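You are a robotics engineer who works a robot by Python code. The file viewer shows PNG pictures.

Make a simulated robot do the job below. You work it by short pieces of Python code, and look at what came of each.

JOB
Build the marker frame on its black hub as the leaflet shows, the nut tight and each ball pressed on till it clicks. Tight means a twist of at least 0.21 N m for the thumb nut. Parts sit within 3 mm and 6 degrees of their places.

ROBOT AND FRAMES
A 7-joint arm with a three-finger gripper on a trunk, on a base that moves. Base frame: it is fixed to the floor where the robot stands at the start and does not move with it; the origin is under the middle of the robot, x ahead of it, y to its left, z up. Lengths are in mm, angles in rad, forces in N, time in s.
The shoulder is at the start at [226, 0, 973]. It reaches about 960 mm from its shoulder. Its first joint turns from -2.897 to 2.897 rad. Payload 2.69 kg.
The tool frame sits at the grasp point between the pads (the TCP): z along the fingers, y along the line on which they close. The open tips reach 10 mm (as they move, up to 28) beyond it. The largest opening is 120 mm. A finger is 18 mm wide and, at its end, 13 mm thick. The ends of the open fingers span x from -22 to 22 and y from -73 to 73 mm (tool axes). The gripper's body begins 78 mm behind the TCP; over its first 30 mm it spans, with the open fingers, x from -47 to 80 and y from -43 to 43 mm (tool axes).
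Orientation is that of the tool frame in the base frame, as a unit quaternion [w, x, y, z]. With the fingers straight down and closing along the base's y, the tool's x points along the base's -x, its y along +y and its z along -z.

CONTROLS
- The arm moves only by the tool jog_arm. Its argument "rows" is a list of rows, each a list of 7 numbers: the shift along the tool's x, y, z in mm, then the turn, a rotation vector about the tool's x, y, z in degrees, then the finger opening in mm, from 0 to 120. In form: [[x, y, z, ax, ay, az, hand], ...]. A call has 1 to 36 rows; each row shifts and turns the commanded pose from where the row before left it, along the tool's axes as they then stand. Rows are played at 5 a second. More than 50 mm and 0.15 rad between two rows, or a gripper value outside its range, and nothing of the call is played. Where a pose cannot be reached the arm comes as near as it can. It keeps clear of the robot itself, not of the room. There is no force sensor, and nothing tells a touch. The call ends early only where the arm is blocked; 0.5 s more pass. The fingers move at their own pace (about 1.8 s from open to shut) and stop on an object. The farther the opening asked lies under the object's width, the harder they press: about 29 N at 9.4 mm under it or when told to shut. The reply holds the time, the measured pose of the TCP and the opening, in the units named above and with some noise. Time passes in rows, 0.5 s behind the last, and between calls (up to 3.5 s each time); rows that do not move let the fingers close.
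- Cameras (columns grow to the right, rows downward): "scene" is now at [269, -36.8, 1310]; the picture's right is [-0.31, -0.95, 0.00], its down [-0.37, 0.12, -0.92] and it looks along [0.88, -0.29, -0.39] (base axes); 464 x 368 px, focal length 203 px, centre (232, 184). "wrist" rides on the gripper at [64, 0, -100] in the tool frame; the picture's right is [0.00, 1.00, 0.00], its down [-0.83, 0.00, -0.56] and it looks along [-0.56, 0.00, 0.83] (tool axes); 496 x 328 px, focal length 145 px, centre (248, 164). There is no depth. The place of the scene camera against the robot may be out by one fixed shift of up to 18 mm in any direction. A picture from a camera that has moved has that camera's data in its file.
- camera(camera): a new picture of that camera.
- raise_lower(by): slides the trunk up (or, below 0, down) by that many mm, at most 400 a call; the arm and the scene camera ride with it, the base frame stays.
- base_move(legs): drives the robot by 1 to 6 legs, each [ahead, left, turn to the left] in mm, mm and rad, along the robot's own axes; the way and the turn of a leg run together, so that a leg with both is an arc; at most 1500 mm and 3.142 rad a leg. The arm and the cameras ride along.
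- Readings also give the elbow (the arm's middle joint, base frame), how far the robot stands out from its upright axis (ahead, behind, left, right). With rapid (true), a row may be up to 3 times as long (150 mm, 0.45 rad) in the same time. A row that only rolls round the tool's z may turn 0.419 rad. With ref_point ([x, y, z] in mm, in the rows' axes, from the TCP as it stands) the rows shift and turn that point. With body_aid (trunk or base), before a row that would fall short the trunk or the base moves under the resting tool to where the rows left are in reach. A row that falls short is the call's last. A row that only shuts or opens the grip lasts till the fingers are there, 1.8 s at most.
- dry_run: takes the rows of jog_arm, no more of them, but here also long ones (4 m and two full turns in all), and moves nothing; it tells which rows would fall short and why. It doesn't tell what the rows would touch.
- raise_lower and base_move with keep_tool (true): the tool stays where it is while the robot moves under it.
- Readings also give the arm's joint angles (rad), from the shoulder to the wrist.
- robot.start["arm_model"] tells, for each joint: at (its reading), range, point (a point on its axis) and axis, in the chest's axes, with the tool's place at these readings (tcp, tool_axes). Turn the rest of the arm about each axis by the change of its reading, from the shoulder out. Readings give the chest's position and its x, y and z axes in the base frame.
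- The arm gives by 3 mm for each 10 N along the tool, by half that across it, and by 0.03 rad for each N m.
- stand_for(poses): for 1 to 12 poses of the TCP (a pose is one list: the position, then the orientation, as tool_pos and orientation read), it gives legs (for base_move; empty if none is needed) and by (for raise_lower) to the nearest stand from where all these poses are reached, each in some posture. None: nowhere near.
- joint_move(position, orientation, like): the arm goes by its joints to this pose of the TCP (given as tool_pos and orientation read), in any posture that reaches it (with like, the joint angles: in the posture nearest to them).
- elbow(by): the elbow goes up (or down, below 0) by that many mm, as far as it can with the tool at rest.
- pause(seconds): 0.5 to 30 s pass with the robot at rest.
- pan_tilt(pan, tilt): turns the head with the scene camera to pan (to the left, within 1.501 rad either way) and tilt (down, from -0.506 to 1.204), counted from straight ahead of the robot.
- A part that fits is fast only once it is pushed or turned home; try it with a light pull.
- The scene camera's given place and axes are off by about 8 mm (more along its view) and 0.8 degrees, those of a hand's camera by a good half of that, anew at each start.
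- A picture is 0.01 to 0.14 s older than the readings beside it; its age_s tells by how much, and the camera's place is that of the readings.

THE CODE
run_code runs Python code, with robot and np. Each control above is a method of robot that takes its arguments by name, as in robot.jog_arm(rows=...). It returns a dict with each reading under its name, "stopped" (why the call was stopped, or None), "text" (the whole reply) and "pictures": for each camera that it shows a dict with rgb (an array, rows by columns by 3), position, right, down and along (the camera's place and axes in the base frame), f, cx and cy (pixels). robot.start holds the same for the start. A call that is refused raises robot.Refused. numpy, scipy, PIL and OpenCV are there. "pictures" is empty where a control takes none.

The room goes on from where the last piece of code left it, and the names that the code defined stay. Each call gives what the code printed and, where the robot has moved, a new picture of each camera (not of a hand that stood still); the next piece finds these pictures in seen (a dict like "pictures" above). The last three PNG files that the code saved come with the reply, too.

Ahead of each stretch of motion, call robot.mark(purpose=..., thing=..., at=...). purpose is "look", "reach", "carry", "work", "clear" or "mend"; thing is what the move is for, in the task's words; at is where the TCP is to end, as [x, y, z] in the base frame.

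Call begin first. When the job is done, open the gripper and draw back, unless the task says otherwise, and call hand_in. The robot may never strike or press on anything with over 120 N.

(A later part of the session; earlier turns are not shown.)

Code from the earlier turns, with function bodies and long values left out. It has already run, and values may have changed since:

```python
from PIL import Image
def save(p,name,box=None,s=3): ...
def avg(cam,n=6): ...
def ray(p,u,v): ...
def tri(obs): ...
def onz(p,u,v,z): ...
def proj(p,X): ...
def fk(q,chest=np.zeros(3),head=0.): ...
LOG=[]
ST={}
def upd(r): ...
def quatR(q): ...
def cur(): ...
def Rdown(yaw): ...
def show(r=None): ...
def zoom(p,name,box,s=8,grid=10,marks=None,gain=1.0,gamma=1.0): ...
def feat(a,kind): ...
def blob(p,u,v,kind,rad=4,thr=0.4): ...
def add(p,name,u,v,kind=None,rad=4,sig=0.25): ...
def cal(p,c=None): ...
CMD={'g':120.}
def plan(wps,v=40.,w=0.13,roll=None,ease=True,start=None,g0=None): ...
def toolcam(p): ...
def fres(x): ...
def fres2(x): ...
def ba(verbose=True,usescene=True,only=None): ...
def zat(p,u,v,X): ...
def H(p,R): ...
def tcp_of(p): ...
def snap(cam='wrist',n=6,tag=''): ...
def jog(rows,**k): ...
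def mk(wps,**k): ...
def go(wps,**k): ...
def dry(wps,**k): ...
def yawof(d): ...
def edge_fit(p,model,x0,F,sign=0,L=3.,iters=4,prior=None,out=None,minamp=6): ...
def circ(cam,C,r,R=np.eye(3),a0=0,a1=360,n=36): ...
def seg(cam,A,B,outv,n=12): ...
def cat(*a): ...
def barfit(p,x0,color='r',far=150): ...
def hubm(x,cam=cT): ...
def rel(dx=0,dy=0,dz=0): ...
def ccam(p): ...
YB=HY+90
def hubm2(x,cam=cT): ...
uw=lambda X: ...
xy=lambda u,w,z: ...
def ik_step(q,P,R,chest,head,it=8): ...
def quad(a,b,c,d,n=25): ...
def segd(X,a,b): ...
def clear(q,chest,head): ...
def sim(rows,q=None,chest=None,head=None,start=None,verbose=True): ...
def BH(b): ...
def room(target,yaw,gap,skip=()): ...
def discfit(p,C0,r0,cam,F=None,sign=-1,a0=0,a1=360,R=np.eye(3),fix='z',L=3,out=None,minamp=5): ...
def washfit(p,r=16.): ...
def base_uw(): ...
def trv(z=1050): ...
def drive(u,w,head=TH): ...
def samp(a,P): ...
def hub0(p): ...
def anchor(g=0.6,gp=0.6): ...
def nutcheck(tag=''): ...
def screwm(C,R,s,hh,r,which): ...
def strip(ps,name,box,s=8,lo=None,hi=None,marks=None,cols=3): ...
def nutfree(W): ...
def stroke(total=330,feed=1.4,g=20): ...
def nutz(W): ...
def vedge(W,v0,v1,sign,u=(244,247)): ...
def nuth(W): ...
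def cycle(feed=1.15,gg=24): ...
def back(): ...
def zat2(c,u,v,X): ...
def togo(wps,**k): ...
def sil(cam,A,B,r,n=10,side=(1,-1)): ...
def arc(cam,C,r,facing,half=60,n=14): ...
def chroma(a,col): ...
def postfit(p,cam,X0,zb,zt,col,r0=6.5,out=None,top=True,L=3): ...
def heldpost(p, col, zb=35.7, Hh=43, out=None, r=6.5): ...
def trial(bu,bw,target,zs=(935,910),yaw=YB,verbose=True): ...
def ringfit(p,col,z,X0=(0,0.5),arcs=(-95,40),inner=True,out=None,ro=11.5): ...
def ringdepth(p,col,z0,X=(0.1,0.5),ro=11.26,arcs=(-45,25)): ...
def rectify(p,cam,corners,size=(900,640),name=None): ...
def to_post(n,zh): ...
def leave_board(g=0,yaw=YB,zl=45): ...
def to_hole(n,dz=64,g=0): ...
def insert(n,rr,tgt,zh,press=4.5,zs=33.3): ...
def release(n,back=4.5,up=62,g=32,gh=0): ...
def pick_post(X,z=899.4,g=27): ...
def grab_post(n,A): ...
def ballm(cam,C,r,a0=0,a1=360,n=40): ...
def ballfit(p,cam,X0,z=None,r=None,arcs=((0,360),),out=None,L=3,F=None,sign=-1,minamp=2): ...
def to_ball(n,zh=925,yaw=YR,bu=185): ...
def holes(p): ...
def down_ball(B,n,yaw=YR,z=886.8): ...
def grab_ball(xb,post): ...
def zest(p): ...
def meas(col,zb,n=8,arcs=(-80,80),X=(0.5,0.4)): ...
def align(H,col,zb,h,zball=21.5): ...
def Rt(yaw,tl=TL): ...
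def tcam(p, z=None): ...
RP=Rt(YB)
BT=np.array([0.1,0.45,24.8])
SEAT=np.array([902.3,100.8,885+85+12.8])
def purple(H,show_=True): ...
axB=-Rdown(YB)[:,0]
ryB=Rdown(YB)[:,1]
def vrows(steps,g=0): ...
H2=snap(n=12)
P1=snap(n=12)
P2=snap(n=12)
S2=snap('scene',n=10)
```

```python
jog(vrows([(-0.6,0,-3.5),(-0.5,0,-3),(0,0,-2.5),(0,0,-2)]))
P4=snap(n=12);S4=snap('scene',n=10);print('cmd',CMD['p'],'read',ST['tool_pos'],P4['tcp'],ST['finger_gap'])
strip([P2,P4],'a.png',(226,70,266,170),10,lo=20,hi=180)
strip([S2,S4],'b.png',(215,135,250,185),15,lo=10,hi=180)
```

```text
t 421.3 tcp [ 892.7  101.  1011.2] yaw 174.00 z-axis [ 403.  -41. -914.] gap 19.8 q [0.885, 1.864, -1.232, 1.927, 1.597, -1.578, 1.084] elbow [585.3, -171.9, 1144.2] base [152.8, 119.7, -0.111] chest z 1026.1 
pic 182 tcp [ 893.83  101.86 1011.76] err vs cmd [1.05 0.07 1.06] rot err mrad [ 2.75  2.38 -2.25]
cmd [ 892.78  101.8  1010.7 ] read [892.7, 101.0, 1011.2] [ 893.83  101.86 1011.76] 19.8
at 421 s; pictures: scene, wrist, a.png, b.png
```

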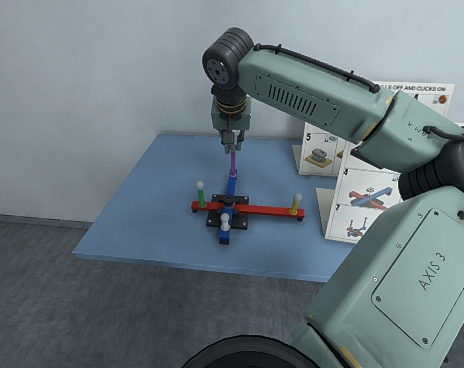

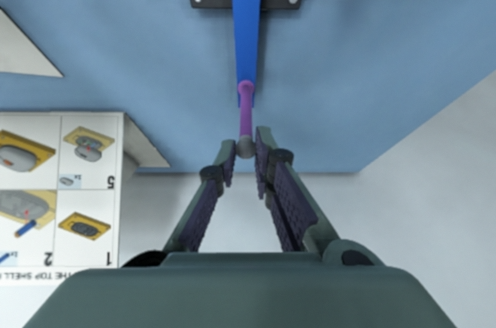

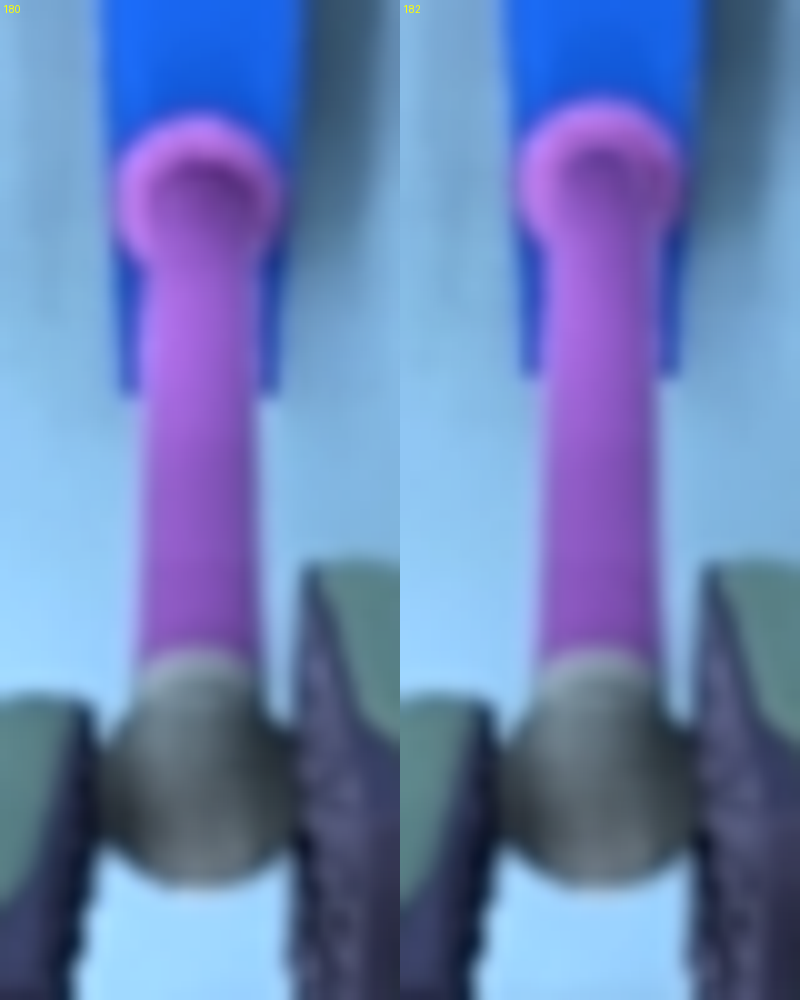

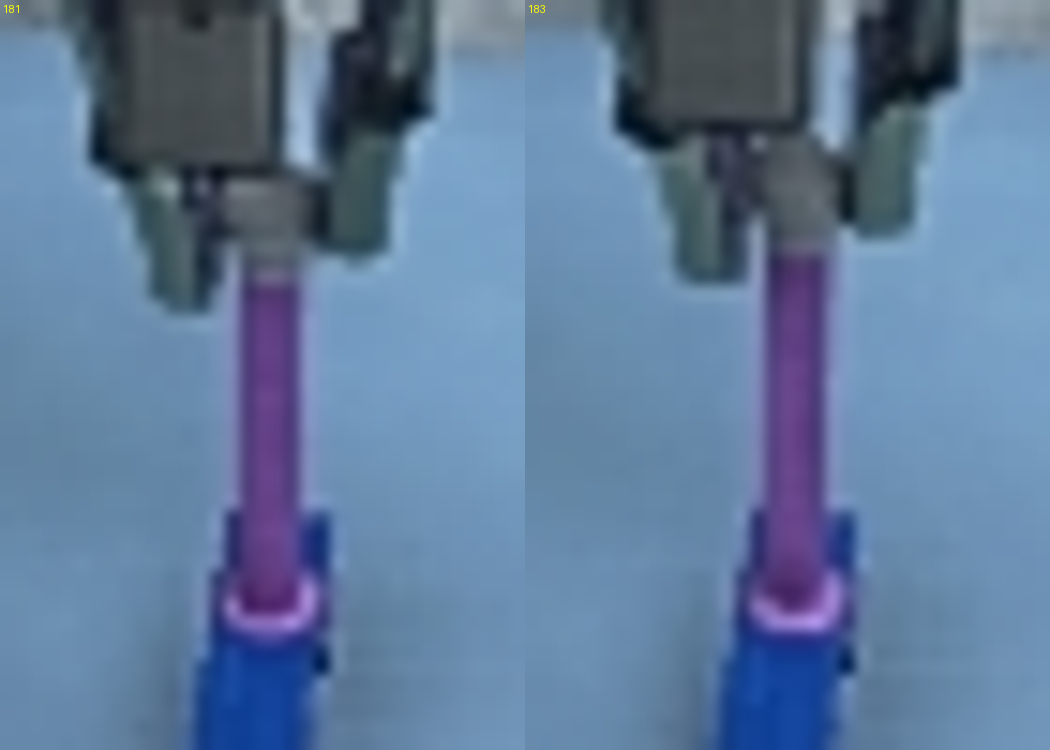

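```python
jog(vrows([(0,0,3),(0.2,0,3),(0.6,0,3.5)]))
P5=snap(n=10);print('cmd',CMD['p'],'read',ST['tool_pos'],P5['tcp'])
zz=(ST['tool_pos'][2]+P5['tcp'][2])/2
assert zz<1007.6
E=np.array([770,114,1105.])
robot.mark(purpose="clear", thing="ball", at=E.tolist())
jog(vrows([(-0.8,0,-4.3)])+[[0,0,0,0,0,0,34]]);W=snap(n=8)
p0=CMD['p']
togo([(p0-30*RP[:,2],RP,34),(p0+[-50,5,66],Rt(YB,15),55),(E,YB,80)],v=36)
WF=snap(n=12);SF=snap('scene',n=12)
strip([P4,P5,W],'a.png',(226,70,266,170),8,lo=20,hi=180)
zoom(SF,'b.png',(180,130,320,250),8)
zoom(WF,'c.png',(110,40,340,220),5)
```

```text
t 422.2 tcp [ 892.8  101.5 1005.8] yaw 174.26 z-axis [ 409.  -42. -911.] gap 19.8 q [0.885, 1.855, -1.243, 1.937, 1.583, -1.571, 1.091] elbow [586.6, -173.0, 1140.1] base [152.8, 119.7, -0.111] chest z 1026.9 
pic 184 tcp [ 893.16  102.16 1006.75] err vs cmd [-0.42  0.44  5.55] rot err mrad [ 1.72 -2.35  0.35]
cmd [ 893.58  101.71 1001.2 ] read [892.8, 101.5, 1005.8] [ 893.16  102.16 1006.75]
t 423.1 tcp [ 892.6  101.6 1005.8] yaw 174.26 z-axis [ 409.  -42. -911.] gap 34.3 q [0.887, 1.855, -1.239, 1.939, 1.583, -1.574, 1.091] elbow [588.9, -170.0, 1137.8] base [152.9, 119.7, -0.111] chest z 1026.6 
pic 185 tcp [ 892.95  102.26 1006.73] err vs cmd [0.17 0.46 1.23] rot err mrad [ 1.41 -2.16  0.56]
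sim: rows 7 clear 141 elbow leaf ikerr 0.0 q [ 0.88  1.99 -1.03  1.79  2.14 -1.94  1.14] elbow uw [ 589.44  -92.81 1191.08]
t 425.0 tcp [ 769.3  116.4 1105.1] yaw 174.16 z-axis [    4.    -0. -1000.] gap 79.4 q [0.874, 1.998, -1.035, 1.791, 2.142, -1.941, 1.134] elbow [575.0, -151.1, 1194.9] base [152.9, 119.7, -0.111] chest z 1026.6 
pic 186 tcp [ 770.37  116.05 1105.25] err vs cmd [0.72 0.85 0.2 ] rot err mrad [ 1.42 -0.38  1.01]
at 425 s; pictures: scene, wrist, a.png, b.png, c.png
```

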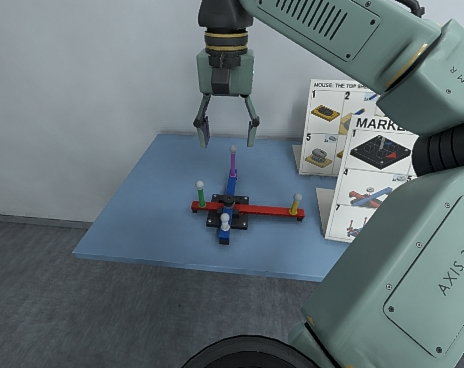

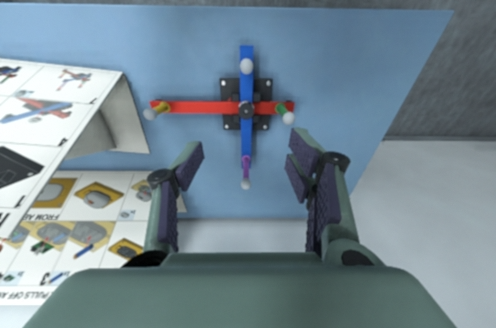

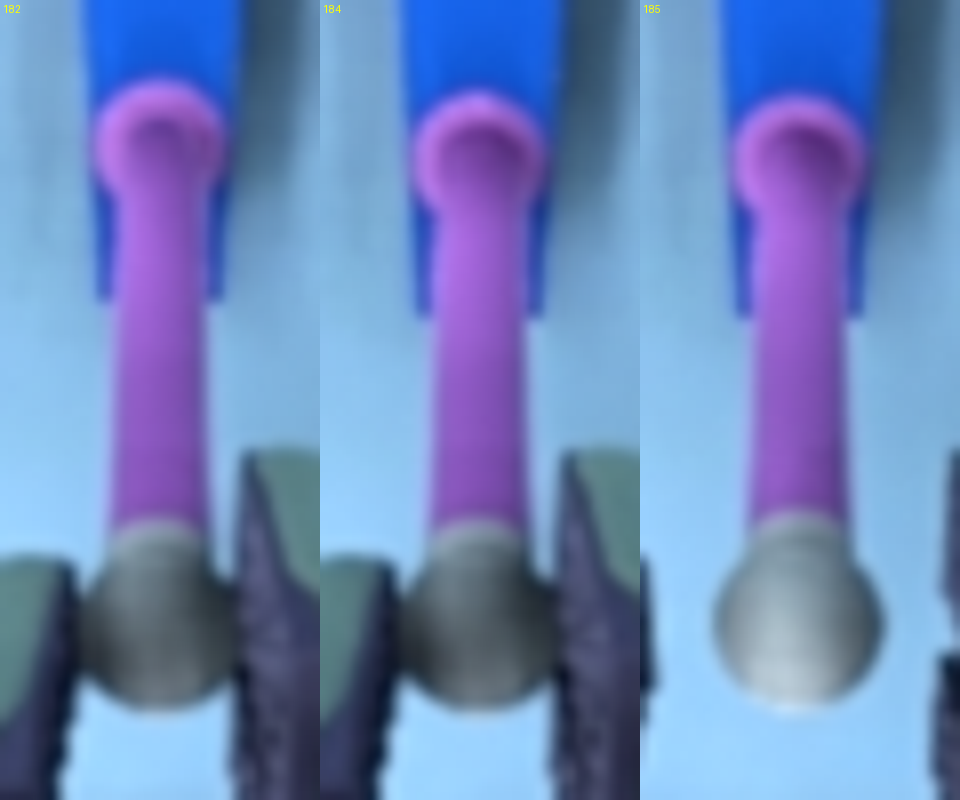

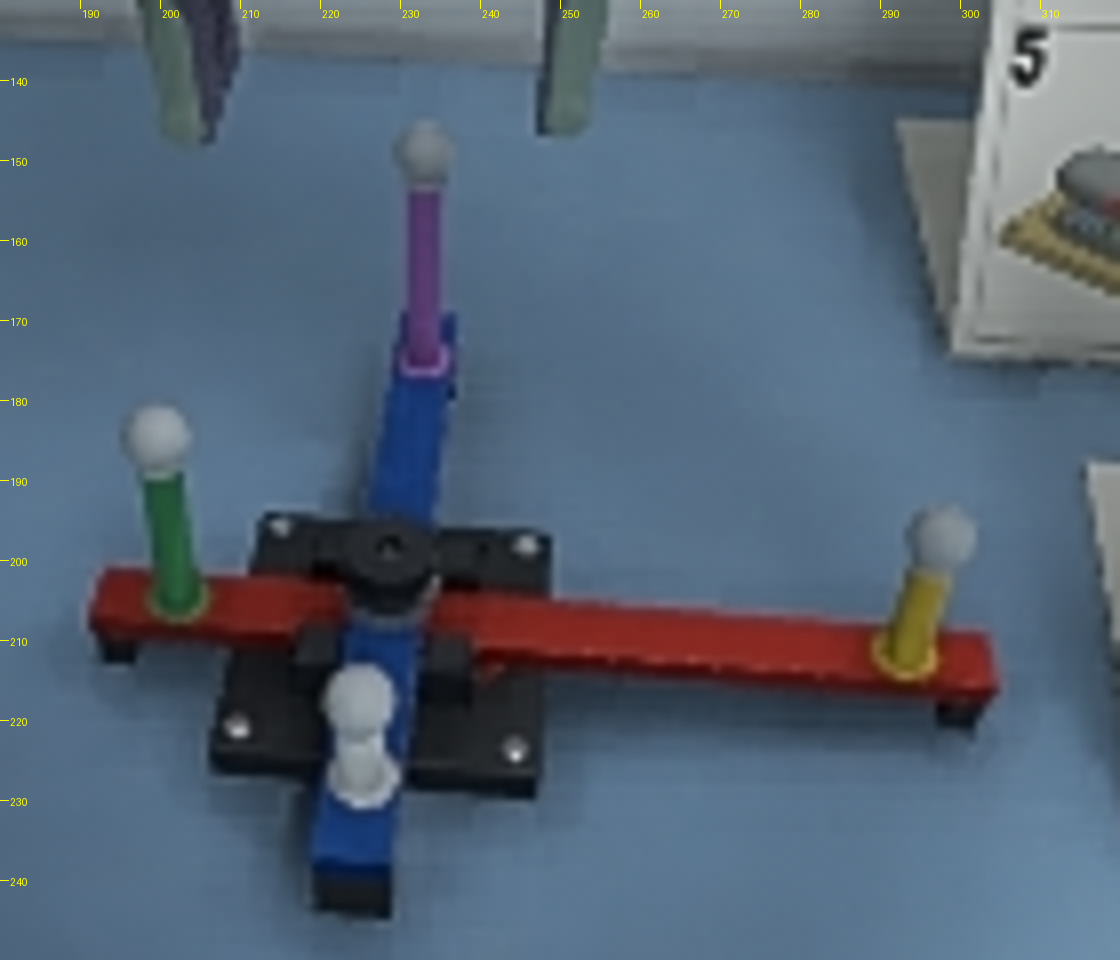

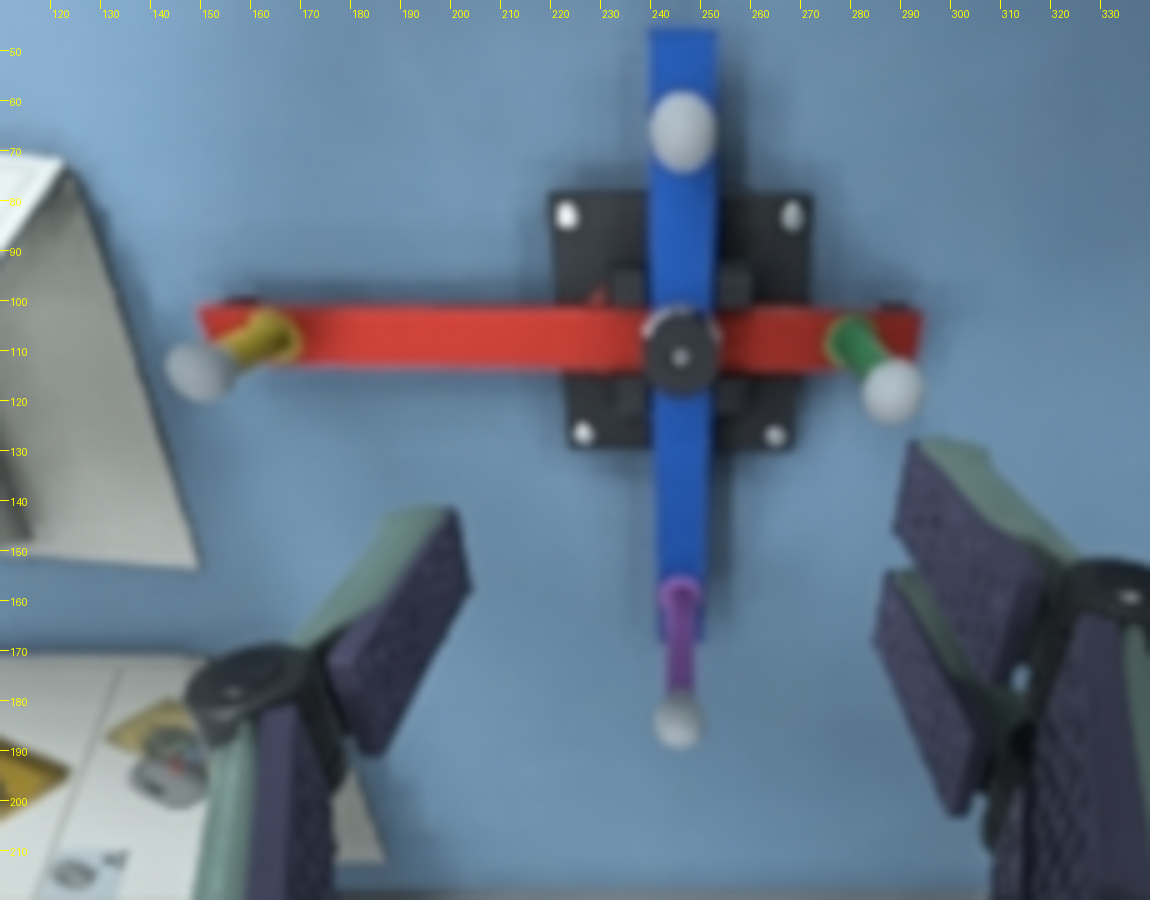

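```python
cm,Pm,Rm=tcam(WF)
AX={'yellow':(759.8,-60.6,875),'white':(703,122,885),'green':(785,188,875),'purple':(902.2,101.5,885)}
H={'yellow':57.7,'white':38.4,'green':77.2,'purple':97.5};m=[]
for n,P in AX.items():
    C=np.array(P,float)+[0,0,H[n]];m+=list(ballm(cm,C,10.15,0,360,14)[0])
strip([WF],'a.png',(135,45,305,200),6,lo=0,hi=230,marks=m)
# leaflet from a stored wrist picture taken at the board stand
c=[p for p in LOG if p.get('cam')=='wrist' and 1030<p['tcp'][2] and p['tcp'][1]<-400]
print([(p['id'],p['tcp']) for p in c])
c2=[p for p in LOG if p.get('cam')=='scene'];print([(p['id'],np.round(p['base'],0).tolist()) for p in c2])
p=[p for p in c2 if p['base'][1]<-300 ][0]
Image.fromarray(np.clip(p['rgb'],0,255).astype(np.uint8)).resize((1160,920),Image.BICUBIC).save('b.png')
q=LOG[131]['rgb'];Image.fromarray(np.clip(q[40:200,0:200],0,255).astype(np.uint8)).rotate(180).resize((1000,800),Image.BICUBIC).save('c.png')
```

```text
[(27, array([ 595.97, -617.03, 1050.05])), (33, array([ 590.83, -622.84, 1050.79])), (42, array([ 592.71, -617.12, 1049.64])), (47, array([ 587.25, -617.  , 1050.03])), (81, array([ 598.15, -621.51, 1049.43])), (87, array([ 601.82, -618.54, 1050.4 ]))]
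[(1, [147.0, 123.0, -0.0]), (3, [-4.0, 0.0, 0.0]), (4, [-4.0, 0.0, 0.0]), (5, [-4.0, 0.0, 0.0]), (7, [147.0, 123.0, -0.0]), (9, [147.0, 123.0, -0.0]), (11, [147.0, 123.0, -0.0]), (26, [147.0, 123.0, -0.0]), (28, [118.0, -673.0, -0.0]), (30, [118.0, -673.0, -0.0]), (35, [149.0, 122.0, -0.0]), (41, [149.0, 122.0, -0.0]), (43, [117.0, -668.0, -0.0]), (49, [145.0, 131.0, -0.0]), (56, [145.0, 131.0, -0.0]), (65, [145.0, 131.0, -0.0]), (66, [145.0, 131.0, -0.0]), (76, [145.0, 131.0, -0.0]), (80, [145.0, 131.0, -0.0]), (82, [127.0, -669.0, -0.0]), (88, [127.0, -668.0, -0.0]), (101, [139.0, 124.0, -0.0]), (109, [145.0, 122.0, -0.0]), (118, [144.0, 124.0, -0.0]), (126, [150.0, 128.0, -0.0]), (132, [150.0, 132.0, -0.0]), (134, [150.0, 132.0, -0.0]), (139, [150.0, 132.0, -0.0]), (142, [150.0, 132.0, -0.0]), (151, [148.0, 128.0, -0.0]), (153, [148.0, 128.0, -0.0]), (156, [148.0, 128.0, -0.0]), (165, [149.0, 128.0, -0.0]), (167, [149.0, 128.0, -0.0]), (170, [149.0, 128.0, -0.0]), (178, [153.0, 120.0, -0.0]), (181, [153.0, 120.0, -0.0]), (183, [153.0, 120.0, -0.0]), (187, [153.0, 120.0, -0.0])]
at 425 s; pictures: a.png, b.png, c.png
```

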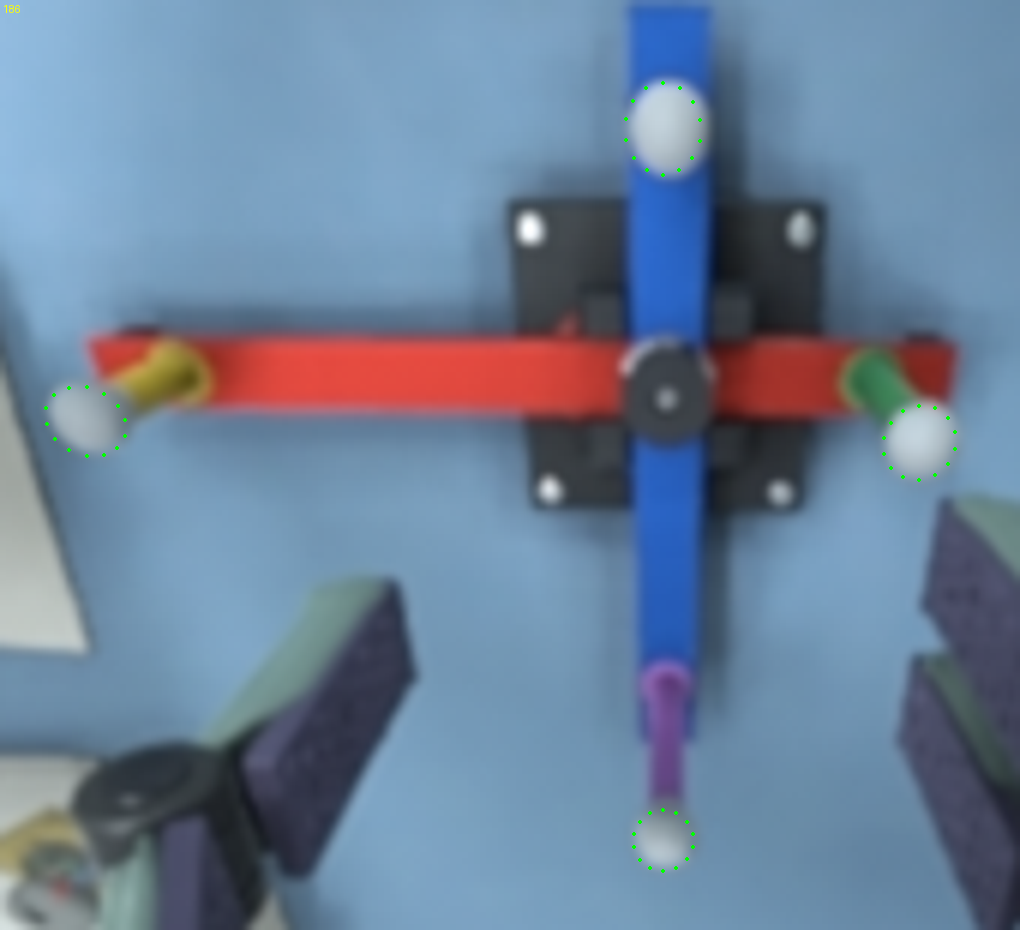

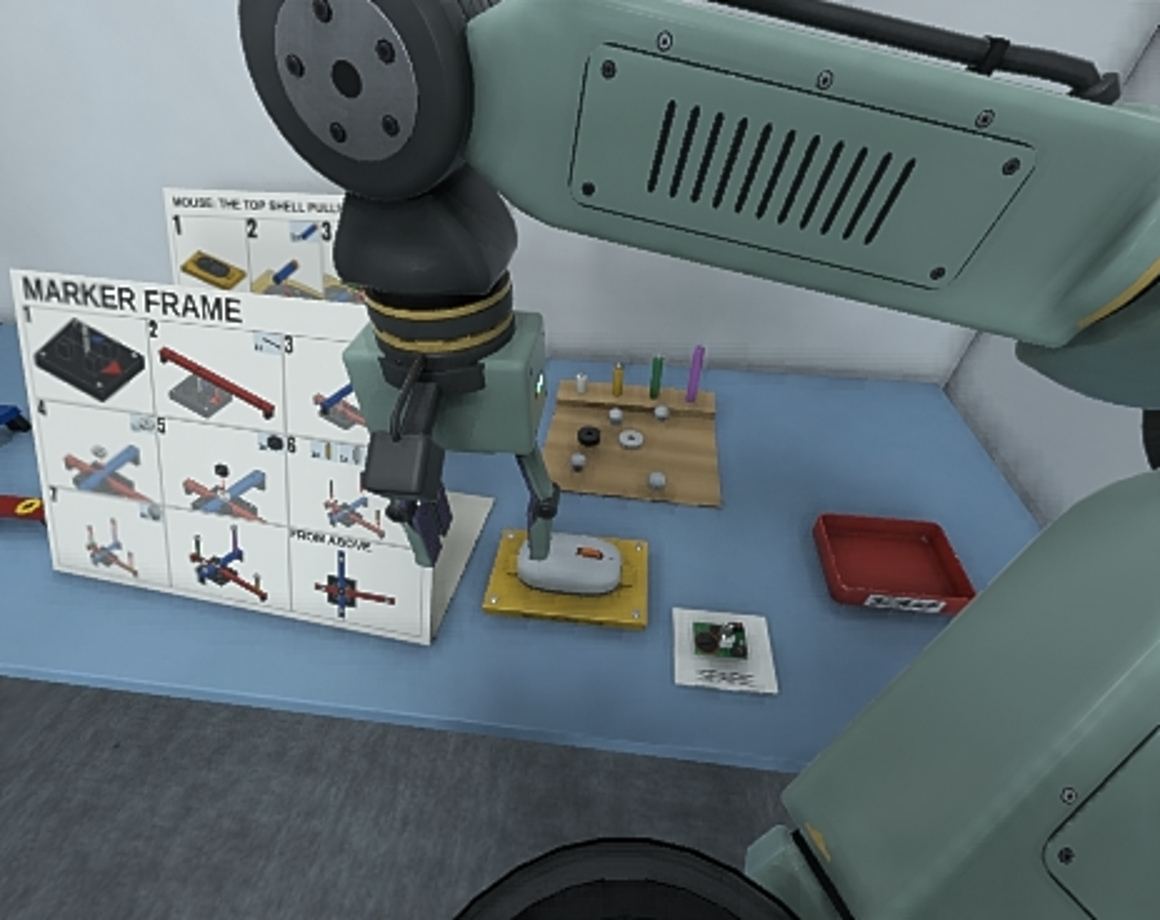

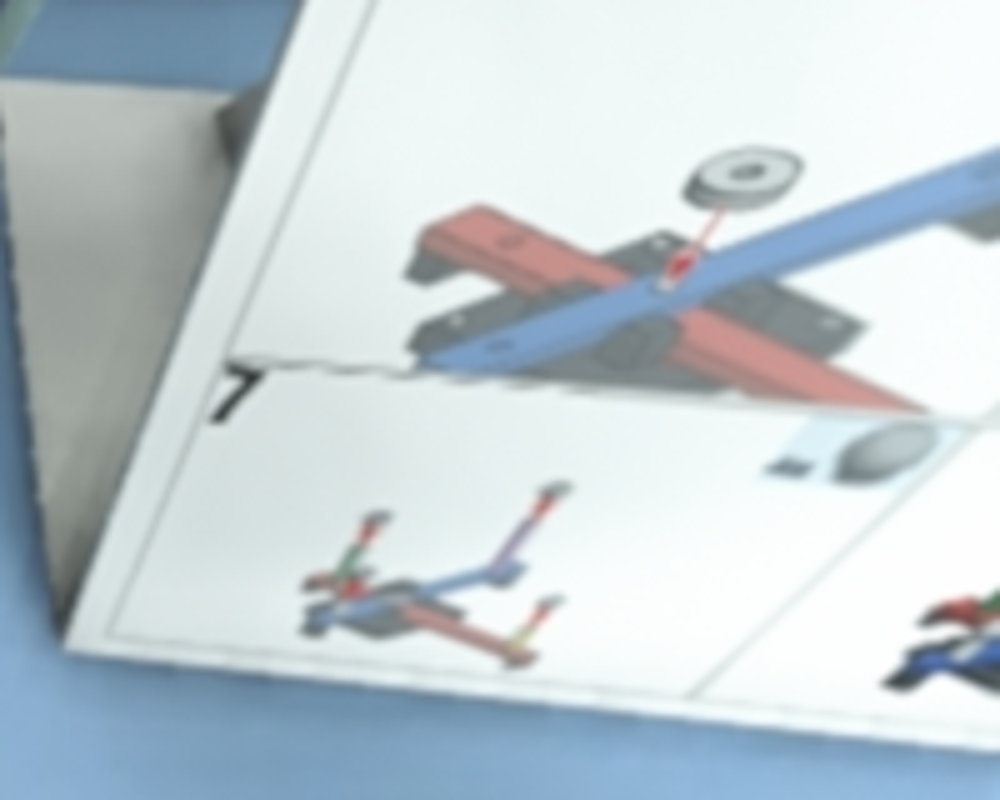

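Request:
hand_in()

```text
Handed in.
```

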